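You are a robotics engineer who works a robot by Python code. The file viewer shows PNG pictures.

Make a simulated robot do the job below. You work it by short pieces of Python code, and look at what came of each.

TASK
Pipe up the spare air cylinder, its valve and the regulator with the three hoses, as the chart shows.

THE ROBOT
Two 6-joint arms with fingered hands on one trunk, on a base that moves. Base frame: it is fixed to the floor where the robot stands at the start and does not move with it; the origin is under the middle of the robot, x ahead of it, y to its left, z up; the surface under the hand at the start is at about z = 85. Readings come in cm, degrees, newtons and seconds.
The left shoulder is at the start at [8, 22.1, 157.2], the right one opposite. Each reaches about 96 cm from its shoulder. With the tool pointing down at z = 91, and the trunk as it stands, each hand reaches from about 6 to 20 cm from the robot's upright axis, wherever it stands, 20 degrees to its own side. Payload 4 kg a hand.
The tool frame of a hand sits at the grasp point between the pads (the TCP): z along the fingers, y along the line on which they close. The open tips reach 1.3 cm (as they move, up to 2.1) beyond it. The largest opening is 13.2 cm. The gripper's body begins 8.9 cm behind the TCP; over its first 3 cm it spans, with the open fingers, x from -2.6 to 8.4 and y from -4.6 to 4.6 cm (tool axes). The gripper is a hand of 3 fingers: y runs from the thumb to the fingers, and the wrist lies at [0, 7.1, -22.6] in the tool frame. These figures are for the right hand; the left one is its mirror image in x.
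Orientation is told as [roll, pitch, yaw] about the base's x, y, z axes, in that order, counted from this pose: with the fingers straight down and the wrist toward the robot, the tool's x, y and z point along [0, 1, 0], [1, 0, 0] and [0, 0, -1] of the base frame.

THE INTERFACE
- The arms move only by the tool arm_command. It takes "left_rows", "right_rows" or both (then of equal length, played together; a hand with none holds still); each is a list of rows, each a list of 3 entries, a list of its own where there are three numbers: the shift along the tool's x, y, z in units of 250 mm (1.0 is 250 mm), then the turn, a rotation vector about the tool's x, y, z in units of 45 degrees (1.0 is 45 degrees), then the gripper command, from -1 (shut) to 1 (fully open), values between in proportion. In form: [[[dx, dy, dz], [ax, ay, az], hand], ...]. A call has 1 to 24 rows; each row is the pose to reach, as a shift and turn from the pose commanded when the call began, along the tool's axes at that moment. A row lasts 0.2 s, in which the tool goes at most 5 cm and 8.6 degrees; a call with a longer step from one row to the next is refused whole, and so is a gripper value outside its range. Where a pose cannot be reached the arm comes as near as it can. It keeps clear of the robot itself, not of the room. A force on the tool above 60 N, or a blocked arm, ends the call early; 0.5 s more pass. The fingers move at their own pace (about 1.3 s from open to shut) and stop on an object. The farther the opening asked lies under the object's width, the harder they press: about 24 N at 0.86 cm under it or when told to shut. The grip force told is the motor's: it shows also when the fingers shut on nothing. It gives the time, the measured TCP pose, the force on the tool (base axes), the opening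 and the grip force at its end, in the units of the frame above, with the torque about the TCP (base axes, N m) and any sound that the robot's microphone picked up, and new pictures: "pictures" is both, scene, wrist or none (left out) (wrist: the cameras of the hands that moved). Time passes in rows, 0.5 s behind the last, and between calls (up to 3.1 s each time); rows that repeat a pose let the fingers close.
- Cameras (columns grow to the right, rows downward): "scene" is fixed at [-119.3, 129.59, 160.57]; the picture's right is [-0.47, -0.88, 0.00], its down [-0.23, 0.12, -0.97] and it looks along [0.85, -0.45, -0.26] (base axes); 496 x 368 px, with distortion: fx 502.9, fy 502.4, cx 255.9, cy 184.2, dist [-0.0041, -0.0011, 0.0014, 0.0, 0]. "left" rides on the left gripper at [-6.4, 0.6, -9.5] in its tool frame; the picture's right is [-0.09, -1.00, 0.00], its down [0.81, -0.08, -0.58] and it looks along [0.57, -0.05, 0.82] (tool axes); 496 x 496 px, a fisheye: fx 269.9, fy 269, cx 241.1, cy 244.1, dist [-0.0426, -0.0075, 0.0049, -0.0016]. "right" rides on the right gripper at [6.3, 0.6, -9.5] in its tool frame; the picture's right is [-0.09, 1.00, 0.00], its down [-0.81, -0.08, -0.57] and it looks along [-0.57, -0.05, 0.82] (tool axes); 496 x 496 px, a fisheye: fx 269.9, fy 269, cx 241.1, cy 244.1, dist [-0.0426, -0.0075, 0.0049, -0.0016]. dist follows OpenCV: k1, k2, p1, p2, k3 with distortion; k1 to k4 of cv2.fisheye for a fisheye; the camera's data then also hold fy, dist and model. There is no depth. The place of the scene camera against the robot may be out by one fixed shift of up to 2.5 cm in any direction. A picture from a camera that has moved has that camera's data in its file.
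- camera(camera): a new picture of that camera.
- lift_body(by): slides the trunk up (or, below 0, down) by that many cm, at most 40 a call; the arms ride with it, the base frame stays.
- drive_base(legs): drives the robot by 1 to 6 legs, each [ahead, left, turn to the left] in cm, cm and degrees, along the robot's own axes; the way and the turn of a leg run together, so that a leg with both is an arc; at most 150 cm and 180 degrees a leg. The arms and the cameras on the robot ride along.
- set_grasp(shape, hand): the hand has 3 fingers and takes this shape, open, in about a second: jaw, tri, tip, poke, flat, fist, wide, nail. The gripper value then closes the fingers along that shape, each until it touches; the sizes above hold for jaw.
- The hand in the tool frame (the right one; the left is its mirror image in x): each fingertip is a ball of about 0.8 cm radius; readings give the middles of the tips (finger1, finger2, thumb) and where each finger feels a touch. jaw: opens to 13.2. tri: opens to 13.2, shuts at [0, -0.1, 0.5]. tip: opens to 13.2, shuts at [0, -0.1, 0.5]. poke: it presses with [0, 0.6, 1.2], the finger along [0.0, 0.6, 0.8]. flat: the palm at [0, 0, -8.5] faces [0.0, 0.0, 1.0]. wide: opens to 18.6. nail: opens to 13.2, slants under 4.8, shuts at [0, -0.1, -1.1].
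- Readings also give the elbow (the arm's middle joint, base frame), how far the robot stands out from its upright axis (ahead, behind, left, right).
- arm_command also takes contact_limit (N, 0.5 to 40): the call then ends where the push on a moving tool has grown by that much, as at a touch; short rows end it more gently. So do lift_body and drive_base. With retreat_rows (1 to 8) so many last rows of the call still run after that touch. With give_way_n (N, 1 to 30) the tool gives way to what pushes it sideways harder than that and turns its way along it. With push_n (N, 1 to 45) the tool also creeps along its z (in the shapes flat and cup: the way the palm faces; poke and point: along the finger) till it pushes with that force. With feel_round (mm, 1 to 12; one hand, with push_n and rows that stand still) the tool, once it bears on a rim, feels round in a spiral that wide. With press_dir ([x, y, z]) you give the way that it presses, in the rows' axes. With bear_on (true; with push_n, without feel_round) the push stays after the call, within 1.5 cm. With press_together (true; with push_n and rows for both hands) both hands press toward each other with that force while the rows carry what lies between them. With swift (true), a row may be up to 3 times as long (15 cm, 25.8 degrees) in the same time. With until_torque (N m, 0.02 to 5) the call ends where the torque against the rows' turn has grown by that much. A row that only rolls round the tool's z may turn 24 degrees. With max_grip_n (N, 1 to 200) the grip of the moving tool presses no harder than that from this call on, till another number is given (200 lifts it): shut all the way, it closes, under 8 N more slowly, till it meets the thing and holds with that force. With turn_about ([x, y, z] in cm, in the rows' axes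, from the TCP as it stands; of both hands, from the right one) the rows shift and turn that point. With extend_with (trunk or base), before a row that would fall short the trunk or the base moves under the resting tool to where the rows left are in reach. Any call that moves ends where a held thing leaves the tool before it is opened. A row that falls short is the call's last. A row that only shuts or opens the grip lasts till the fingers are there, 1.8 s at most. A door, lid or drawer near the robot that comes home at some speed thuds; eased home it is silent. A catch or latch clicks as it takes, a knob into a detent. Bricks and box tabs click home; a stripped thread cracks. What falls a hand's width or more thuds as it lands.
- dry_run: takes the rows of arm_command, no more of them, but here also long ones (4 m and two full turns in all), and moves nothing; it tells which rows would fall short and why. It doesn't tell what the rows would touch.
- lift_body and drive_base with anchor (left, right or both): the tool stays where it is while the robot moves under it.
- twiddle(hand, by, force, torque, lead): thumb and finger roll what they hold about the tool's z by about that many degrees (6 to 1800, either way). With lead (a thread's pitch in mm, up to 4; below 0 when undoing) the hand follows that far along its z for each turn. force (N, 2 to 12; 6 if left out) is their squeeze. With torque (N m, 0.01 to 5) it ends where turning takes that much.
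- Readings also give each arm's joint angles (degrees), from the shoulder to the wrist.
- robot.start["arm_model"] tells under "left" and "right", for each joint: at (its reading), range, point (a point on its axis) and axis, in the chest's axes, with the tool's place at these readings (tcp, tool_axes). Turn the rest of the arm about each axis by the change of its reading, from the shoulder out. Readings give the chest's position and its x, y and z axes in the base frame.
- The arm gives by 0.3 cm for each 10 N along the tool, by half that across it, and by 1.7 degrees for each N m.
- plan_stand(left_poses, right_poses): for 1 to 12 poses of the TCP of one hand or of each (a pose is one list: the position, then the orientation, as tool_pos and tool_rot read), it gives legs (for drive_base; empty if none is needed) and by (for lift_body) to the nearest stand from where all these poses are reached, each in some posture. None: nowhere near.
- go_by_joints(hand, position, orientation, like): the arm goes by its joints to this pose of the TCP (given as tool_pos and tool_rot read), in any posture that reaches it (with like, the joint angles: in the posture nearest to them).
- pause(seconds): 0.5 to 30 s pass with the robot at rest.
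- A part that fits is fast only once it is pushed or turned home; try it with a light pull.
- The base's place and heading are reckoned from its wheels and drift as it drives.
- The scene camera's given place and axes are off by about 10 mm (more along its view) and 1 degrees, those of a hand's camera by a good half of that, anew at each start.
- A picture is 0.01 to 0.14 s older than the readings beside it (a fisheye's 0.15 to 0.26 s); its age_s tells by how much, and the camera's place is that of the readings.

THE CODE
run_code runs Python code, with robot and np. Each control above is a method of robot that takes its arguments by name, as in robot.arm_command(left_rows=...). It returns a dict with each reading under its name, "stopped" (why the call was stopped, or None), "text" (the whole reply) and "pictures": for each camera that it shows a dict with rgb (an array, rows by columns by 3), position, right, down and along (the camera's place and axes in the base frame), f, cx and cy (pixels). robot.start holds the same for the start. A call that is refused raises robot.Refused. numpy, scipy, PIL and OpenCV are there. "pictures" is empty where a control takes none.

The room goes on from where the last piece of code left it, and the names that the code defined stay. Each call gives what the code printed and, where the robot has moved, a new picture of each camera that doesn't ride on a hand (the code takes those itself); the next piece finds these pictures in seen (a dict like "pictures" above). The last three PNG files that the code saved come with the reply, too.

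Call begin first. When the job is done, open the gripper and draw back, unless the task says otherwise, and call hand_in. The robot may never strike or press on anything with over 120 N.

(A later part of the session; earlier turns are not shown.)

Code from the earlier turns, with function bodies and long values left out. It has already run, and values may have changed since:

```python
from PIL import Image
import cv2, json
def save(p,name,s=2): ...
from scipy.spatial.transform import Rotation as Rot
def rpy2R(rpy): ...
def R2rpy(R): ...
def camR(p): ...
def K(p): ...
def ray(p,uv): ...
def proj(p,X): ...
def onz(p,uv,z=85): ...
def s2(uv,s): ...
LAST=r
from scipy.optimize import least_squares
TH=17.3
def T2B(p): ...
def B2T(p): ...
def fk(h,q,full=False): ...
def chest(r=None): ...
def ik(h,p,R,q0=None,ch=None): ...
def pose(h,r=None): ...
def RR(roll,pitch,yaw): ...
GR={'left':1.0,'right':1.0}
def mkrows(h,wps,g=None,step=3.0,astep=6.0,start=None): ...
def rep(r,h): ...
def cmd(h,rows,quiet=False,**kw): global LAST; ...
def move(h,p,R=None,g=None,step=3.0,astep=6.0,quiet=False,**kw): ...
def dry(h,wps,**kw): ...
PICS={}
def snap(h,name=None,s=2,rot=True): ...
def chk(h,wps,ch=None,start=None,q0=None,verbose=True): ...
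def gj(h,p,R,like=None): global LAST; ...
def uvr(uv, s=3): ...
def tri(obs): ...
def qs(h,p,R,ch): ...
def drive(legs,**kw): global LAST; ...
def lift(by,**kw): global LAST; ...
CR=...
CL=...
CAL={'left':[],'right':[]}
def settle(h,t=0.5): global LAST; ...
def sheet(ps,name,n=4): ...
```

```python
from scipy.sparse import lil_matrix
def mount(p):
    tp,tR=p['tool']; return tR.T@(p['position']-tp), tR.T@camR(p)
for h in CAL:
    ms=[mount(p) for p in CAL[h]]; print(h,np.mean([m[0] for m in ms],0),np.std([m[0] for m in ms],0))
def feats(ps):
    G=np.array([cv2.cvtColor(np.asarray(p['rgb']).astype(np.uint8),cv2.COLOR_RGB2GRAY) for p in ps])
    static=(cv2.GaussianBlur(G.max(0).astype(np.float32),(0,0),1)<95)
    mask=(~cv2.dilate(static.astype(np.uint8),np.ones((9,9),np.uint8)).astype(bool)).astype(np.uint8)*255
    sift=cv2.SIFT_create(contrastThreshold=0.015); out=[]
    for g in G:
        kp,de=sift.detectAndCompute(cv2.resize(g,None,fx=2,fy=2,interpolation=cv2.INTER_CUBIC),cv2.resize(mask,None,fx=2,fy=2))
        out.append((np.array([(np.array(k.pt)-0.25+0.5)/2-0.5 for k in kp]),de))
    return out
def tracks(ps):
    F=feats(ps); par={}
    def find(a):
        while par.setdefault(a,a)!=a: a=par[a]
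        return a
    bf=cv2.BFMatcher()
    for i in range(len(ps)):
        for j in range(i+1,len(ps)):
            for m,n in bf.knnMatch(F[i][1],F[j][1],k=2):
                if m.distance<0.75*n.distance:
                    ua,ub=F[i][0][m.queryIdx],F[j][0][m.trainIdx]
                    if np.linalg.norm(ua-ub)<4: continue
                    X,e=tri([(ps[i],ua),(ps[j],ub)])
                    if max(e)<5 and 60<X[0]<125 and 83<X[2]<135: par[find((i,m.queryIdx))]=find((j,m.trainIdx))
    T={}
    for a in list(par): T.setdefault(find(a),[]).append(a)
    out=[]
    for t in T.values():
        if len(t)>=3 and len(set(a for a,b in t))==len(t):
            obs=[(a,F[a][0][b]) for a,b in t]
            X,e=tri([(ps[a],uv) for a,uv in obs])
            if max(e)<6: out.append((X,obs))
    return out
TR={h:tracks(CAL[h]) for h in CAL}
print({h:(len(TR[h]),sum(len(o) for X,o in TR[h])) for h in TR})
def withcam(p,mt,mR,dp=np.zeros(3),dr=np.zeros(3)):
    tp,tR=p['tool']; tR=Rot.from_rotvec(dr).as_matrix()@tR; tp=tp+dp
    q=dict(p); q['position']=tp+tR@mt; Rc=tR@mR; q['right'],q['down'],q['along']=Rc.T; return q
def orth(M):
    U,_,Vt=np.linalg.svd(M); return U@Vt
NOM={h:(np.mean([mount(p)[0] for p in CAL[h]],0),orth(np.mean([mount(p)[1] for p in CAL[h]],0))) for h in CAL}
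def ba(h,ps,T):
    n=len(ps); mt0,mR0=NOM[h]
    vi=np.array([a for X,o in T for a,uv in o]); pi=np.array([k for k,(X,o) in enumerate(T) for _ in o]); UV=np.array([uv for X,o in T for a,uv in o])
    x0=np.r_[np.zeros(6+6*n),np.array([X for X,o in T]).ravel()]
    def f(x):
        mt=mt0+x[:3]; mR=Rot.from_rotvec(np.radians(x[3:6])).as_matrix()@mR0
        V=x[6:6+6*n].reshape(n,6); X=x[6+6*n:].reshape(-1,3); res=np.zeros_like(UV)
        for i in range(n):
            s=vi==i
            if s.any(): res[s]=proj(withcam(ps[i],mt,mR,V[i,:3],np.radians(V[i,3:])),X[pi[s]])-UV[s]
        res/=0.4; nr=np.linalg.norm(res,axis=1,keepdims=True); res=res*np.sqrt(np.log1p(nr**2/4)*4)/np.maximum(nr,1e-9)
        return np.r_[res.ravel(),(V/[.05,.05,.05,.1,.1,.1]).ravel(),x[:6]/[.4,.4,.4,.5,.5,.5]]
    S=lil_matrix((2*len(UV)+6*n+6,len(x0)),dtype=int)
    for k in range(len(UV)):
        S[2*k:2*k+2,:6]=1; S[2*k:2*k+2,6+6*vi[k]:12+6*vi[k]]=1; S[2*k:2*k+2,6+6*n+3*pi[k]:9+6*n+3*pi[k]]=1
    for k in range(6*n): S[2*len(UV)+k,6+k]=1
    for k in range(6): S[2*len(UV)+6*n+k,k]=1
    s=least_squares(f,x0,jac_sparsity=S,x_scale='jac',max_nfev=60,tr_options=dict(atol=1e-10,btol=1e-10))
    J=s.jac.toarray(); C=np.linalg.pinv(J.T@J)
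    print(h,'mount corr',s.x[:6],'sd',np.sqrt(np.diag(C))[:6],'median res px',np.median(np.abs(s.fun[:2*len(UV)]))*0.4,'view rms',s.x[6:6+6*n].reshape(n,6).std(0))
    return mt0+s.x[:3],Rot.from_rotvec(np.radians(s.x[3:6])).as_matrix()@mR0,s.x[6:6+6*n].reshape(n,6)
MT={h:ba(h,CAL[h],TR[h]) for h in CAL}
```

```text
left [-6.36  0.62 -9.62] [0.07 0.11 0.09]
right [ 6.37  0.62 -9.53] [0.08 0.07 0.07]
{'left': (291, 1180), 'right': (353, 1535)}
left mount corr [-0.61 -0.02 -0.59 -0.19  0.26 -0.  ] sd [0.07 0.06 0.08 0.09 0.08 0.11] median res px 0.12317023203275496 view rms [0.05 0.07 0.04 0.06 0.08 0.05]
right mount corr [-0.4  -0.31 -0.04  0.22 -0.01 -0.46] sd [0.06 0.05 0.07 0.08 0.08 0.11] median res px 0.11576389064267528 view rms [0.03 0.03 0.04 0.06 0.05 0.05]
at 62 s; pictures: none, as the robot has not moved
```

```python
def toolfromcam(h,p):
    mt,mR=NOM[h]; tR=orth(camR(p))@mR.T; return p['position']-tR@mt,tR
CAL2={h:[dict(p,tool=toolfromcam(h,p)) for p in CAL[h]] for h in CAL}
for h,C in (('left',CL),('right',CR)):
    print(h,np.std([p['tool'][0]-c[0] for p,c in zip(CAL2[h],C)],0),np.std([p['tool'][0]-c[0] for p,c in zip(CAL[h],C)],0))
MT2={h:ba(h,CAL2[h],TR[h]) for h in CAL}
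```

```text
left [0.12 0.11 0.11] [0.1  0.11 0.12]
right [0.04 0.08 0.06] [0.07 0.07 0.06]
left mount corr [-0.74  0.02 -0.71 -0.13  0.27  0.01] sd [0.07 0.06 0.08 0.09 0.08 0.11] median res px 0.1212016429418938 view rms [0.05 0.04 0.05 0.05 0.07 0.04]
right mount corr [-0.41 -0.28 -0.08  0.22 -0.03 -0.6 ] sd [0.06 0.05 0.07 0.08 0.08 0.11] median res px 0.11890087403823708 view rms [0.04 0.03 0.04 0.03 0.04 0.05]
at 62 s; pictures: none, as the robot has not moved
```

```python
from PIL import ImageDraw
def avgpose(a,b): return (a[0]+b[0])/2, orth(a[1]+b[1])
CAL3={h:[dict(p,tool=avgpose(p['tool'],toolfromcam(h,p))) for p in CAL[h]] for h in CAL}
MT3={h:ba(h,CAL3[h],TR[h]) for h in CAL}
CV={h:[withcam(p,MT3[h][0],MT3[h][1],V[:3],np.radians(V[3:])) for p,V in zip(CAL3[h],MT3[h][2])] for h in CAL}
def look(h,name=None,s=2):
    p=snap(h); p['tool']=avgpose(p['tool'],toolfromcam(h,p)); p=withcam(p,MT3[h][0],MT3[h][1]); p['tips']=np.array(LAST[h+'_fingertips']); p['h']=h
    if name:
        PICS[name]=p
        if s: Image.fromarray(np.asarray(p['rgb']).astype(np.uint8)).resize((496*s,496*s),Image.BICUBIC).rotate(180).save(name+'.png')
    return p
def tool2T(p,x): return np.array(x)@p['tool'][1].T+p['tool'][0]
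def virt(p,X,half=4.0,n=600,up=(0,0,1),gamma=1.0):
    # undistorted virtual view centred on X, +-half cm at its distance
    o=p['position']; z=np.array(X,float)-o; D=np.linalg.norm(z); z/=D
    x=np.cross(z,up); x/=np.linalg.norm(x); y=np.cross(z,x); f=n/2*D/half
    jj,ii=np.meshgrid(np.arange(n),np.arange(n))
    d=((jj-(n-1)/2)/f)[...,None]*x+((ii-(n-1)/2)/f)[...,None]*y+z
    uv=proj(p,o+d.reshape(-1,3)*10).reshape(n,n,2).astype(np.float32)
    img=cv2.remap(np.asarray(p['rgb']).astype(np.uint8),uv[...,0],uv[...,1],cv2.INTER_CUBIC)
    if gamma!=1: img=(255*(img/255.)**gamma).astype(np.uint8)
    return dict(rgb=img,position=o,right=x,down=y,along=z,f=f,fy=f,cx=(n-1)/2,cy=(n-1)/2,model='radial',dist=np.zeros(5),tool=p.get('tool'))
def draw(v,lines=(),pts=()):
    im=Image.fromarray(v['rgb']); d=ImageDraw.Draw(im)
    for L,c in lines:
        uv=proj(v,L); d.line([tuple(a) for a in uv],fill=c,width=1)
    for X,c in pts:
        u=proj(v,X); d.line([u[0]-5,u[1],u[0]+5,u[1]],fill=c); d.line([u[0],u[1]-5,u[0],u[1]+5],fill=c)
    return im
def circ(c,ax,r,n=40):
    ax=np.array(ax,float); ax/=np.linalg.norm(ax); a=np.cross(ax,[0.01,0.02,1]); a/=np.linalg.norm(a); b=np.cross(ax,a)
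    t=np.linspace(0,2*np.pi,n+1); return np.array(c)+r*(np.cos(t)[:,None]*a+np.sin(t)[:,None]*b)
def tile(ims,name,n=3):
    w,h=ims[0].size; n=min(n,len(ims)); S=Image.new('RGB',(w*n,h*((len(ims)+n-1)//n)))
    for i,im in enumerate(ims): S.paste(im,(w*(i%n),h*(i//n)))
    S.save(name)
ims=[]
for h in ['left','right']:
    p=CV[h][0]; tips=tool2T(p,LAST[h+'_fingertips'])
    for k in [0,2]:
        v=virt(p,tips[k],3,400,gamma=0.7); ims.append(draw(v,[(circ(t,t-p['position'],0.8),'red') for t in tips]))
tile(ims,'tips.png',4)
def hole(p,X,half=1.0):
    X=np.array(X,float)
    for it in range(2):
        v=virt(p,X,half,100); g=cv2.GaussianBlur(cv2.cvtColor(v['rgb'],cv2.COLOR_RGB2GRAY).astype(np.float32),(0,0),2)
        gs=cv2.GaussianBlur(g,(0,0),8); sub=gs[20:80,20:80]; iy,ix=np.unravel_index(sub.argmin(),sub.shape); iy+=20; ix+=20
        jj,ii=np.meshgrid(np.arange(100),np.arange(100)); rr=np.hypot(jj-ix,ii-iy)
        lo=g[rr<6].mean(); hi=np.median(g[(rr>24)&(rr<32)]); w=np.clip(((lo+hi)/2-g)/(hi-lo+1e-6)*4+.5,0,1)*(rr<26)
        c=np.array([(w*jj).sum(),(w*ii).sum()])/w.sum()
        d=ray(v,c); X=p['position']+d*np.linalg.norm(X-p['position'])
    return proj(p,X)
PORT0=dict(OUT=[91.6,38,90],P=[91.6,19,90],A=[91.6,14,90],B=[91.6,9,90],REAR=[91.6,-9,90],FRONT=[91.6,-27,90])
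USE=dict(OUT={'left':[0,1,2,3,5,6,7,9]},P={'left':[0,1,4,5,6,7,8,9],'right':[5]},A={'left':[4,5,6,7,8],'right':[4,5]},B={'left':[5,7],'right':[0,1,4,5,7]},REAR={'right':[0,1,2,3,4,5,6,7,8,9]},FRONT={'right':[2,3,4,7,9]})
PORT={}; ims=[]
for n,U in USE.items():
    obs=[(CV[h][i],hole(CV[h][i],PORT0[n])) for h in U for i in U[h]]
    X,e=tri(obs); obs=[(p,hole(p,X)) for p,_ in obs]; X,e=tri(obs); PORT[n]=X; print(n,X,e)
    for p,_ in obs[:4]: ims.append(draw(virt(p,X,2.5,300),[(circ(X,[1,0,0],.4),'red')]))
tile(ims,'ports.png',4)
```

```text
left mount corr [-0.67  0.   -0.65 -0.16  0.27  0.01] sd [0.07 0.06 0.08 0.09 0.08 0.11] median res px 0.1218342689460495 view rms [0.04 0.02 0.03 0.04 0.07 0.03]
right mount corr [-0.41 -0.3  -0.07  0.21 -0.02 -0.53] sd [0.06 0.05 0.07 0.08 0.08 0.11] median res px 0.11731889754923892 view rms [0.03 0.02 0.04 0.04 0.04 0.03]
OUT [91.65 38.16 90.38] [0.1, 0.1, 0.2, 0.1, 0.1, 0.1, 0.2, 0.1]
P [91.56 18.66 90.52] [0.1, 0.5, 0.0, 0.6, 0.1, 0.3, 0.4, 0.1, 0.8]
A [91.55 13.67 90.54] [0.3, 0.5, 0.1, 0.2, 0.3, 0.5, 0.8]
B [91.59  8.69 90.5 ] [0.6, 0.4, 0.4, 0.4, 0.3, 0.8, 0.1]
REAR [91.73 -8.79 90.41] [0.0, 0.1, 0.2, 0.1, 0.1, 0.1, 0.1, 0.1, 0.0, 0.1]
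FRONT [ 91.71 -26.85  90.45] [0.2, 0.2, 0.2, 0.1, 0.3]
at 62 s; pictures: tips.png, ports.png
```

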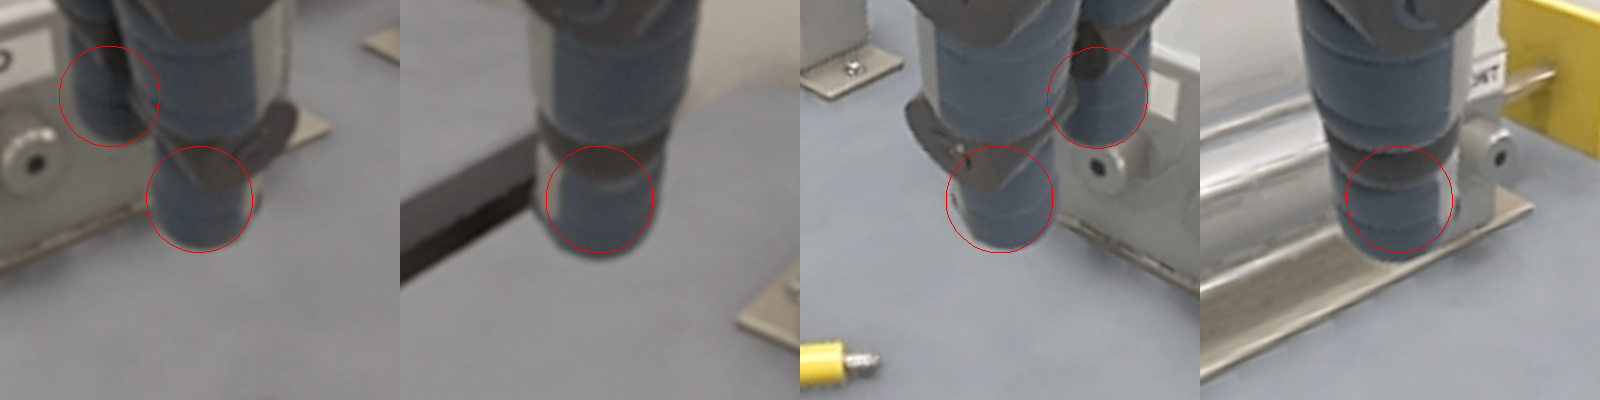

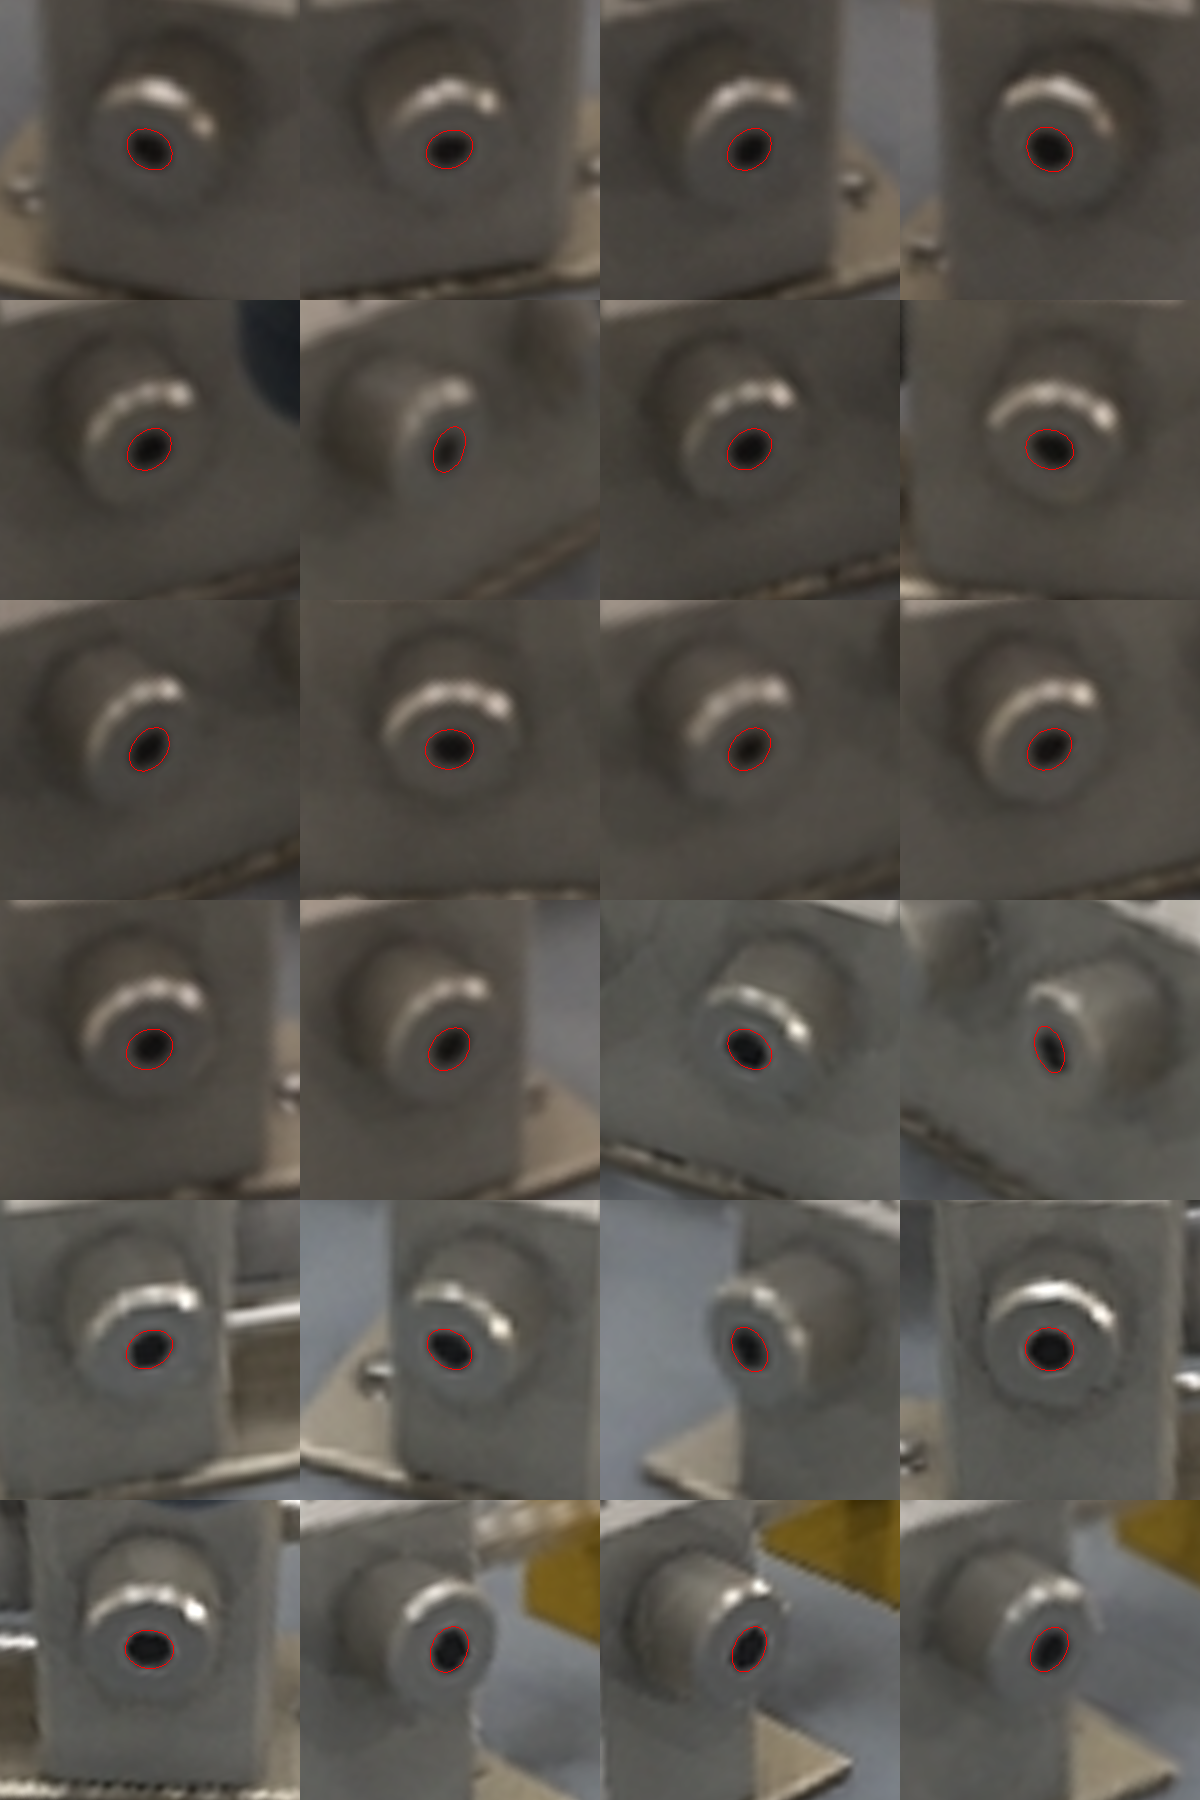

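```python
PL0=dict(Y1=([80.2,17.8,85.9],-42),Y2=([77.6,14.8,85.9],-42),B1=([74.4,29,85.9],55),B2=([71.4,31.3,85.9],55),K1=([81.5,-15,85.9],-25),K2=([79.5,-18,85.9],-25))
ims=[]
for n,h,ii in [('Y2','left',[4,5,8]),('B1','left',[0,1,3]),('K1','right',[1,2,8])]:
    for i in ii: ims.append(draw(virt(CV[h][i],PL0[n][0],4.5,500)))
tile(ims,'plugs.png',3)
```

```text
at 62 s; pictures: plugs.png
```

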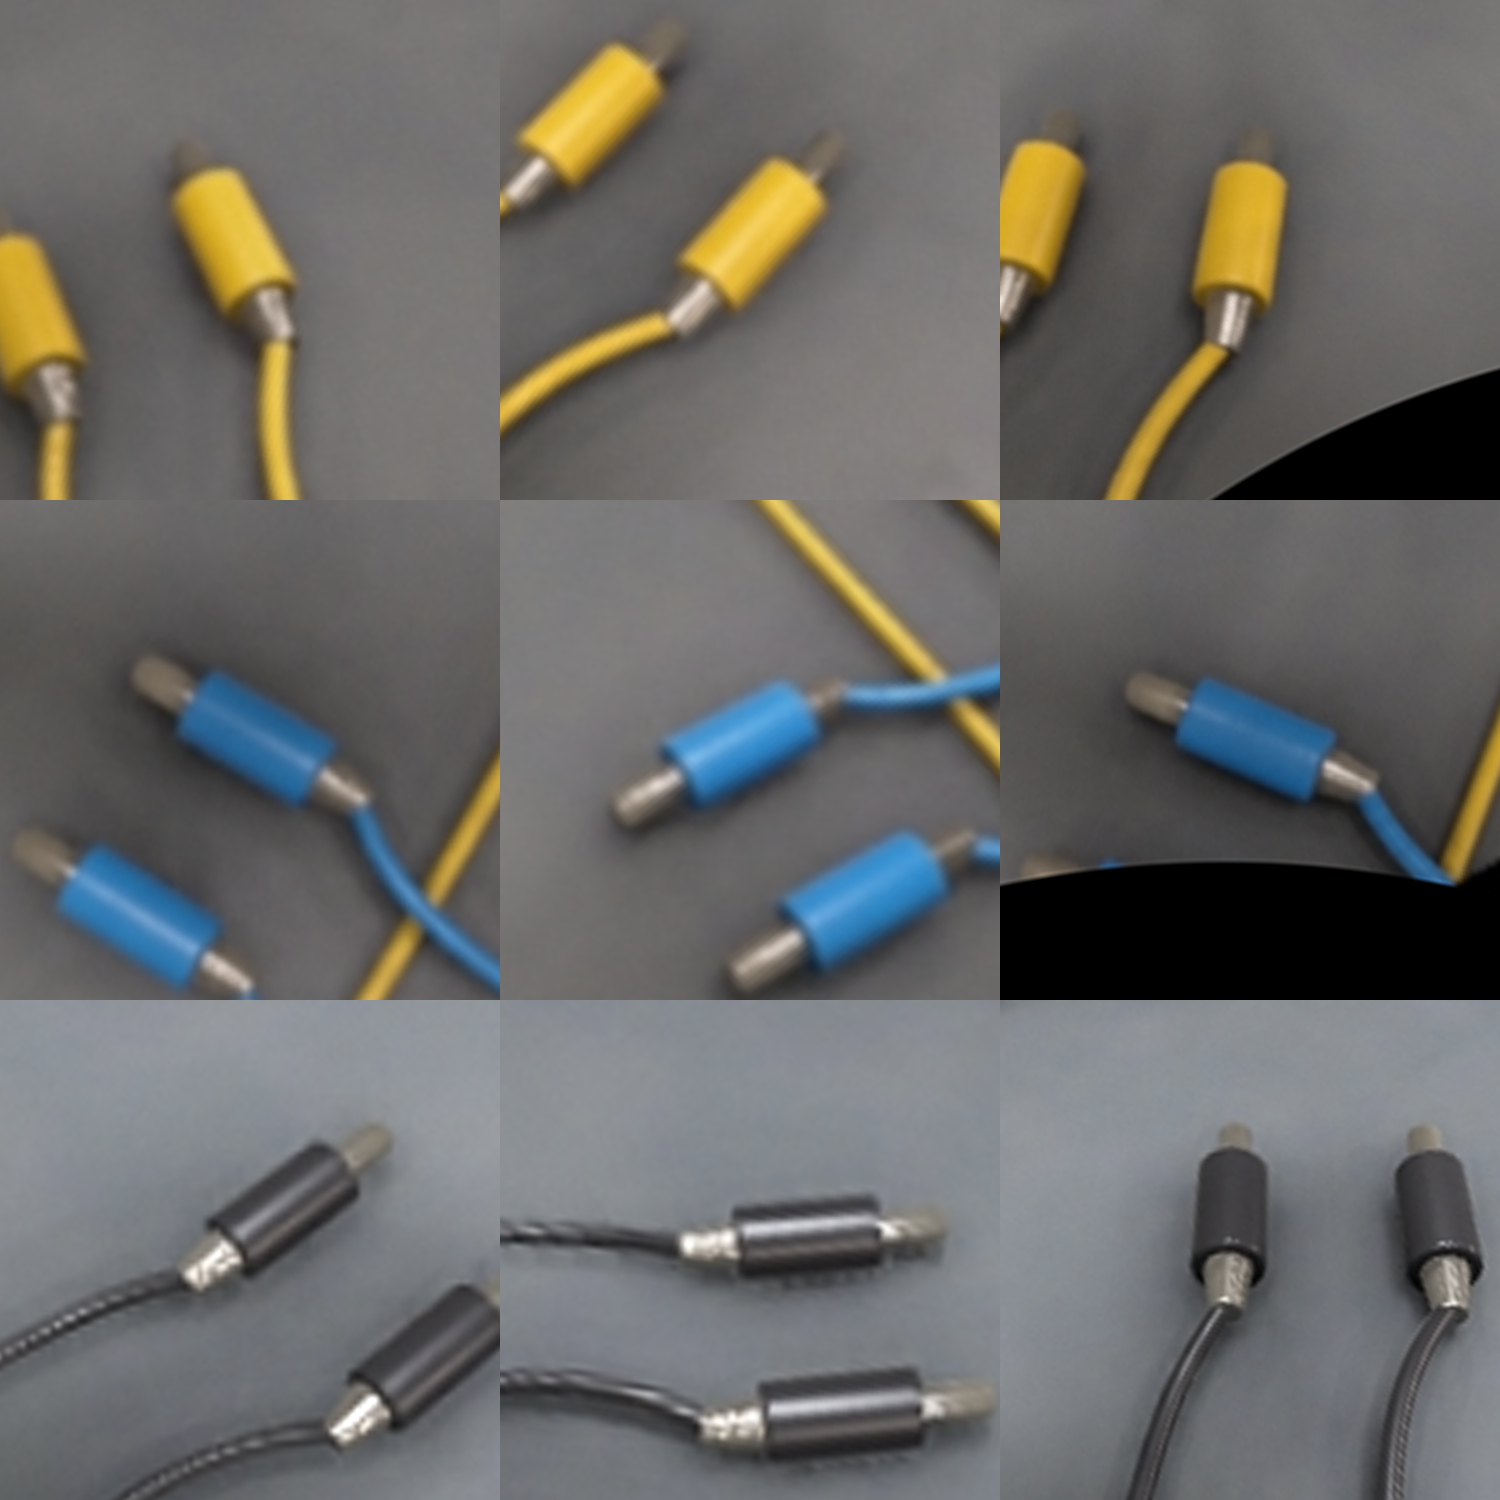

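```python
from scipy.spatial import ConvexHull
def softmask(rgb,col):
    f=rgb.astype(np.float32); r,g,b=f[...,0],f[...,1],f[...,2]
    if col=='Y': s=(r+g)/2-b; t=0.5*np.percentile(s,96)+0.5*np.percentile(s,30)
    elif col=='B': s=b-r; t=0.5*np.percentile(s,96)+0.5*np.percentile(s,30)
    else:
        s=-g; t=0.5*np.percentile(s,94)+0.5*np.percentile(s,40)
    sc=abs(np.percentile(s,96)-np.percentile(s,30))
    return np.clip((s-t)/sc*3+0.5,0,1)
def axdir(yaw,pit): 
    a,b=np.radians(yaw),np.radians(pit); return np.array([np.cos(a)*np.cos(b),np.sin(a)*np.cos(b),np.sin(b)])
def cylsd(v,c,ax,r,L,grid):
    pts=np.r_[circ(c+ax*L/2,ax,r,24),circ(c-ax*L/2,ax,r,24)]
    cc=(pts-v['position'])@camR(v); uv=cc[:,:2]/cc[:,2:]*v['f']+v['cx']
    eq=ConvexHull(uv).equations
    return (grid@eq[:,:2].T+eq[:,2]).max(1)
PR,PLEN,NIP=0.72,2.7,1.3
def fitplug(views,c0,yaw0,col,free=(),z0=None,show=None,pit0=0):
    n=100; c0=np.array(c0,float); x=np.r_[c0,yaw0,pit0,PR,PLEN]
    jj,ii=np.meshgrid(np.arange(n),np.arange(n)); grid=np.c_[jj.ravel(),ii.ravel()].astype(float)
    idx=[0,1,3]+[{'z':2,'pit':4,'r':5,'L':6}[k] for k in free]
    if z0 is not None: x[2]=z0
    for sg in [4,2,0.8]:
        vs=[virt(p,x[:3],2.8,n) for p in views]; ms=[softmask(v['rgb'],col).ravel() for v in vs]
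        ws=[(cylsd(v,x[:3],axdir(x[3],x[4]),x[5],x[6],grid)<4+2*sg)*1.0 for v in vs]
        def f(y):
            xx=x.copy(); xx[idx]=y
            return np.concatenate([w*(1/(1+np.exp(np.clip(cylsd(v,xx[:3],axdir(xx[3],xx[4]),xx[5],xx[6],grid)/sg*1.5,-30,30)))-m) for v,m,w in zip(vs,ms,ws)])
        s=least_squares(f,x[idx],diff_step=None,x_scale=np.array([.1,.1,.1,3,3,.05,.1])[idx],max_nfev=25); x[idx]=s.x
    if show is not None:
        for p in views: show.append(draw(virt(p,x[:3],3.5,350),pluglines(x[:3],axdir(x[3],x[4]),x[5],x[6])))
    return x
def pluglines(c,ax,r=None,L=None,col='red'):
    r=r or PR; L=L or PLEN
    return [(circ(c+ax*L/2,ax,r),col),(circ(c-ax*L/2,ax,r),col),(circ(c+ax*(L/2+NIP),ax,0.35),'lime'),(np.array([c-ax*(L/2+1),c+ax*(L/2+NIP)]),'white')]
ims=[]; PL={}
for n,h,ii in [('Y2','left',[0,4,5,6,7,8]),('Y1','left',[0,4,5,6,7,8]),('B1','left',[0,1,2,4,5,6,7]),('B2','left',[0,1,2,4,5,6,7]),('K1','right',[0,1,2,3,7,8]),('K2','right',[0,1,2,3,7,8])]:
    sh=[]; PL[n]=fitplug([CV[h][i] for i in ii],PL0[n][0],PL0[n][1],n[0],free=('z','pit','r','L'),show=sh); print(n,PL[n]); ims+=sh[1:4] if n in('Y2','B1','K1') else sh[1:2]
tile(ims,'plugs.png',4)
```

```text
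Y2 [ 78.09  14.63  85.83 -40.99  -4.33   0.68   2.09]
Y1 [ 80.66  17.62  85.85 -40.1   -4.14   0.67   2.11]
B1 [74.65 28.85 85.83 51.47 -4.46  0.66  2.34]
B2 [71.6  31.16 85.83 51.96 -3.85  0.66  2.34]
K1 [ 82.52 -15.2   85.27 -34.42   6.96   0.75   3.14]
K2 [ 80.4  -18.42  85.22 -35.91   5.61   0.79   3.12]
at 62 s; pictures: plugs.png
```

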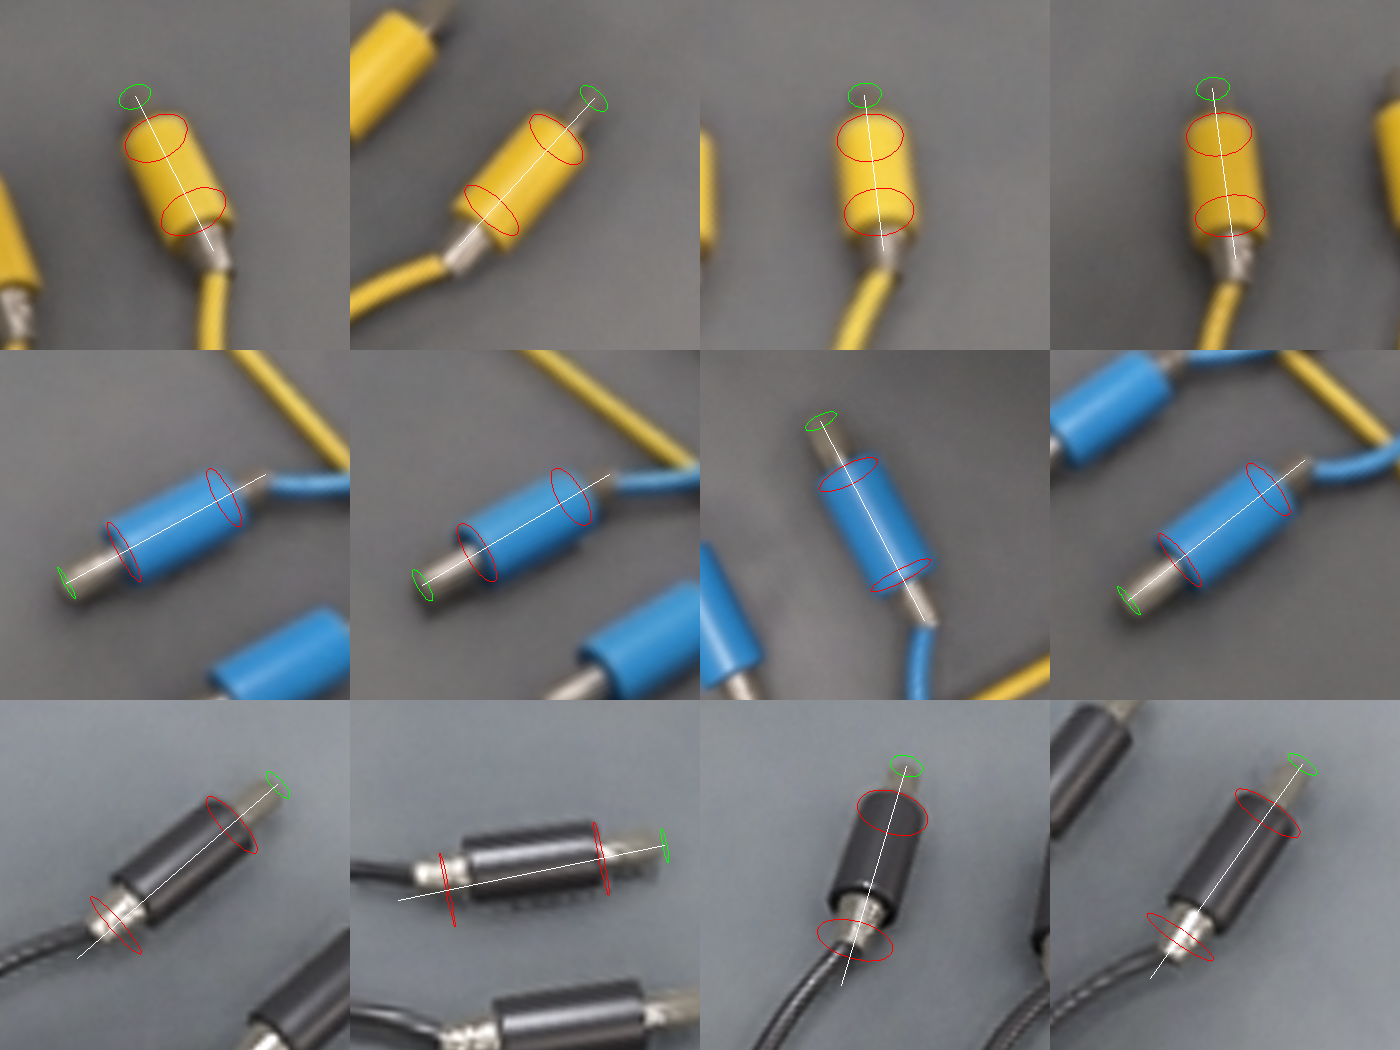

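```python
def shape(h,s):
    global LAST
    LAST=robot.set_grasp(shape=s,hand=h); GR[h]=1.0; return LAST
def grip(h,w,quiet=True,**kw):
    g=-1 if w is None else float(np.clip(w/13.2*2-1,-1,1))
    return cmd(h,[[[0,0,0],[0,0,0],g]],quiet=quiet,**kw)
ims=[]
for s in ['jaw','tri','tip','nail']:
    shape('right',s); print(s,LAST['right_fingertips'])
    for w in [4.0,3.0,1.4]:
        r=grip('right',w); print('  ',w,r['right_gripper_width'],r['right_fingertips'])
    p=look('right'); ims.append(Image.fromarray(np.asarray(p['rgb']).astype(np.uint8)).rotate(180).resize((744,744),Image.BICUBIC))
tile(ims,'shapes.png',2)
```

```text
jaw [[1.27, 7.43, 0.46], [-1.12, 7.37, 0.48], [-0.04, -7.53, 0.41]]
   4.0 3.91 [[1.13, 2.73, 0.5], [-1.22, 2.85, 0.5], [-0.05, -2.89, 0.31]]
   3.0 2.86 [[1.2, 2.21, 0.54], [-1.19, 2.16, 0.45], [-0.03, -2.2, 0.29]]
   1.4 1.39 [[1.13, 1.31, 0.49], [-1.17, 1.41, 0.45], [-0.02, -1.64, 0.4]]
tri [[1.12, 7.14, 0.63], [-1.21, 7.21, 0.55], [0.06, -7.35, 0.58]]
   4.0 3.92 [[1.24, 2.64, 0.54], [-1.18, 2.68, 0.44], [0.05, -2.73, 0.4]]
   3.0 2.81 [[1.21, 2.27, 0.5], [-1.24, 2.15, 0.48], [0.0, -2.4, 0.41]]
   1.4 1.19 [[1.21, 1.25, 0.41], [-1.13, 1.2, 0.38], [0.0, -1.05, 0.33]]
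tip [[1.18, 7.23, 0.57], [-1.29, 7.15, 0.63], [-0.05, -7.34, 0.41]]
   4.0 3.94 [[1.26, 2.83, 0.54], [-1.22, 2.88, 0.49], [-0.01, -2.75, 0.35]]
   3.0 2.88 [[1.13, 2.31, 0.51], [-1.22, 2.3, 0.44], [-0.01, -2.42, 0.35]]
   1.4 1.5 [[1.16, 1.51, 0.52], [-1.15, 1.5, 0.46], [-0.03, -1.6, 0.36]]
nail [[1.2, 7.24, 0.61], [-1.17, 7.18, 0.61], [-0.04, -7.42, 0.45]]
   4.0 3.92 [[1.23, 2.88, -0.99], [-1.17, 2.84, -1.0], [0.03, -2.89, -1.16]]
   3.0 2.93 [[1.22, 2.21, -1.1], [-1.21, 2.12, -1.15], [-0.05, -2.36, -1.16]]
   1.4 1.37 [[1.26, 1.46, -1.03], [-1.22, 1.51, -1.04], [0.02, -1.55, -1.19]]
at 83 s; pictures: scene, shapes.png
```

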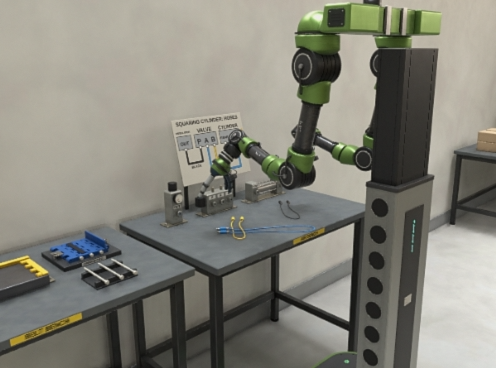

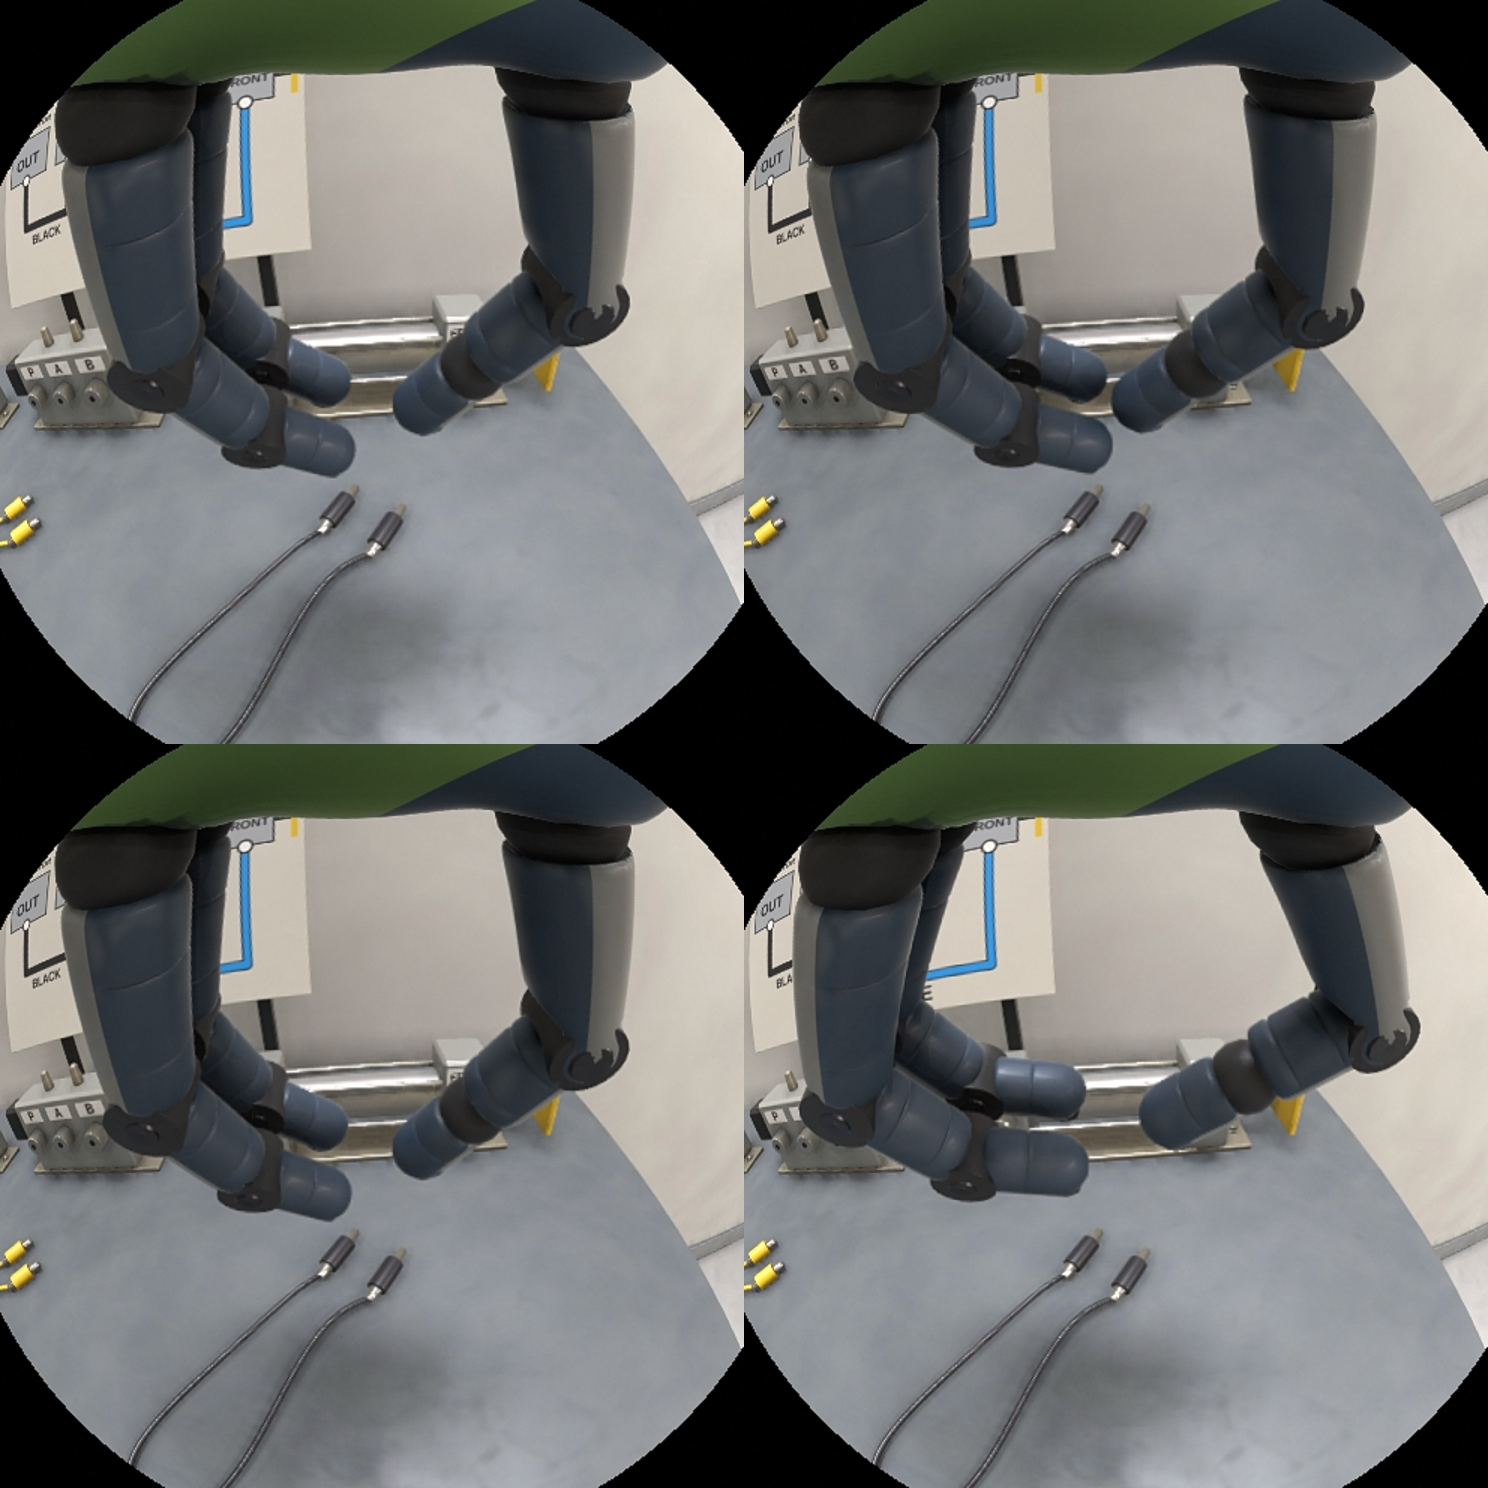

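```python
shape('right','jaw'); grip('right',2.6); pj=look('right','j',3)
def ontoolplane(p,uv,axis,val):
    tp,tR=p['tool']; o=tR.T@(p['position']-tp); d=tR.T@ray(p,uv); return o+d*(val-o[axis])/d[axis]
for n,uv,x in [('th tip',(420,410),0),('th dip',(478,362),0),('th pip',(565,300),0),('f tip',(325,448),1.2),('f dip',(255,450),2.0),('f pip',(148,385),2.2)]:
    print(n,ontoolplane(pj,uvr(uv,1.5),0,x))
def hullsd(v,pts,grid):
    cc=(pts-v['position'])@camR(v); uv=cc[:,:2]/cc[:,2:]*v['f']+v['cx']
    eq=ConvexHull(uv).equations
    return (grid@eq[:,:2].T+eq[:,2]).max(1)
PR,PLEN,NIP=0.7,2.6,1.35
def fitplug(views,c0,yaw0,col,free=(),z0=None,show=None,pit0=0,occl=None):
    n=100; c0=np.array(c0,float); x=np.r_[c0,yaw0,pit0,PR,PLEN]
    jj,ii=np.meshgrid(np.arange(n),np.arange(n)); grid=np.c_[jj.ravel(),ii.ravel()].astype(float)
    idx=[0,1,3]+[{'z':2,'pit':4,'r':5,'L':6}[k] for k in free]
    if z0 is not None: x[2]=z0
    for sg in [4,2,0.8,0.8]:
        vs=[virt(p,x[:3],2.8,n) for p in views]; ax=axdir(x[3],x[4]); c=x[:3].copy(); L=x[6]
        ms=[];ws=[]
        for v in vs:
            sd=cylsd(v,c,ax,x[5],L,grid)
            if col=='K':
                g=cv2.morphologyEx(v['rgb'][...,1],cv2.MORPH_OPEN,cv2.getStructuringElement(cv2.MORPH_ELLIPSE,(11,11))).astype(float).ravel()
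                hi=np.median(g[(sd>6)&(sd<14)]); lo=np.percentile(g[sd<0],35); ms.append(np.clip(((hi+lo)/2-g)/(hi-lo)*3+.5,0,1))
            else: ms.append(softmask(v['rgb'],col).ravel())
            w=(sd<4+2*sg)*1.0
            if sg<3:
                if (v['position']-c)@ax<-L/2: w*=hullsd(v,np.r_[circ(c-ax*L/2,ax,.52),circ(c-ax*(L/2+1.3),ax,.4)],grid)>1
                if (v['position']-c)@ax>L/2: w*=hullsd(v,np.r_[circ(c+ax*L/2,ax,.42),circ(c+ax*(L/2+1.3),ax,.42)],grid)>1
            ws.append(w)
        def f(y):
            xx=x.copy(); xx[idx]=y
            return np.concatenate([w*(1/(1+np.exp(np.clip(cylsd(v,xx[:3],axdir(xx[3],xx[4]),xx[5],xx[6],grid)/sg*1.5,-30,30)))-m) for v,m,w in zip(vs,ms,ws)])
        s=least_squares(f,x[idx],x_scale=np.array([.1,.1,.1,3,3,.05,.1])[idx],max_nfev=25); x[idx]=s.x
    if show is not None:
        for p in views: show.append(draw(virt(p,x[:3],3.5,350),pluglines(x[:3],axdir(x[3],x[4]),x[5],x[6])))
    return x
ims=[]
for n,h,ii in [('Y2','left',[0,4,5,6,7,8]),('Y1','left',[0,4,5,6,7,8]),('B1','left',[0,1,2,4,5,6,7]),('B2','left',[0,1,2,4,5,6,7]),('K1','right',[0,1,2,3,7,8]),('K2','right',[0,1,2,3,7,8])]:
    sh=[]; PL[n]=fitplug([CV[h][i] for i in ii],PL[n][:3],PL[n][3],n[0],z0=85.7,free=('z','pit','r','L'),show=sh); print(n,PL[n]); ims+=sh[1:4] if n in('Y2','B1','K1') else sh[1:2]
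tile(ims,'plugs.png',4)
```

```text
th tip [ 0.   -1.38  0.78]
th dip [ 0.   -2.72 -1.45]
th pip [ 0.   -4.48 -3.68]
f tip [1.2  1.43 0.43]
f dip [ 2.    2.89 -1.32]
f pip [ 2.2   4.09 -4.45]
Y2 [ 78.04  14.67  85.8  -40.96  -2.99   0.68   2.29]
Y1 [ 80.61  17.67  85.81 -40.41  -2.57   0.67   2.3 ]
B1 [74.67 28.83 85.75 52.39 -0.84  0.66  2.47]
B2 [71.61 31.15 85.75 52.23 -0.93  0.66  2.47]
K1 [ 82.68 -15.32  85.37 -33.55   0.84   0.75   2.68]
K2 [ 80.57 -18.55  85.3  -34.88   1.65   0.79   2.63]
at 86 s; pictures: scene, j.png, plugs.png
```

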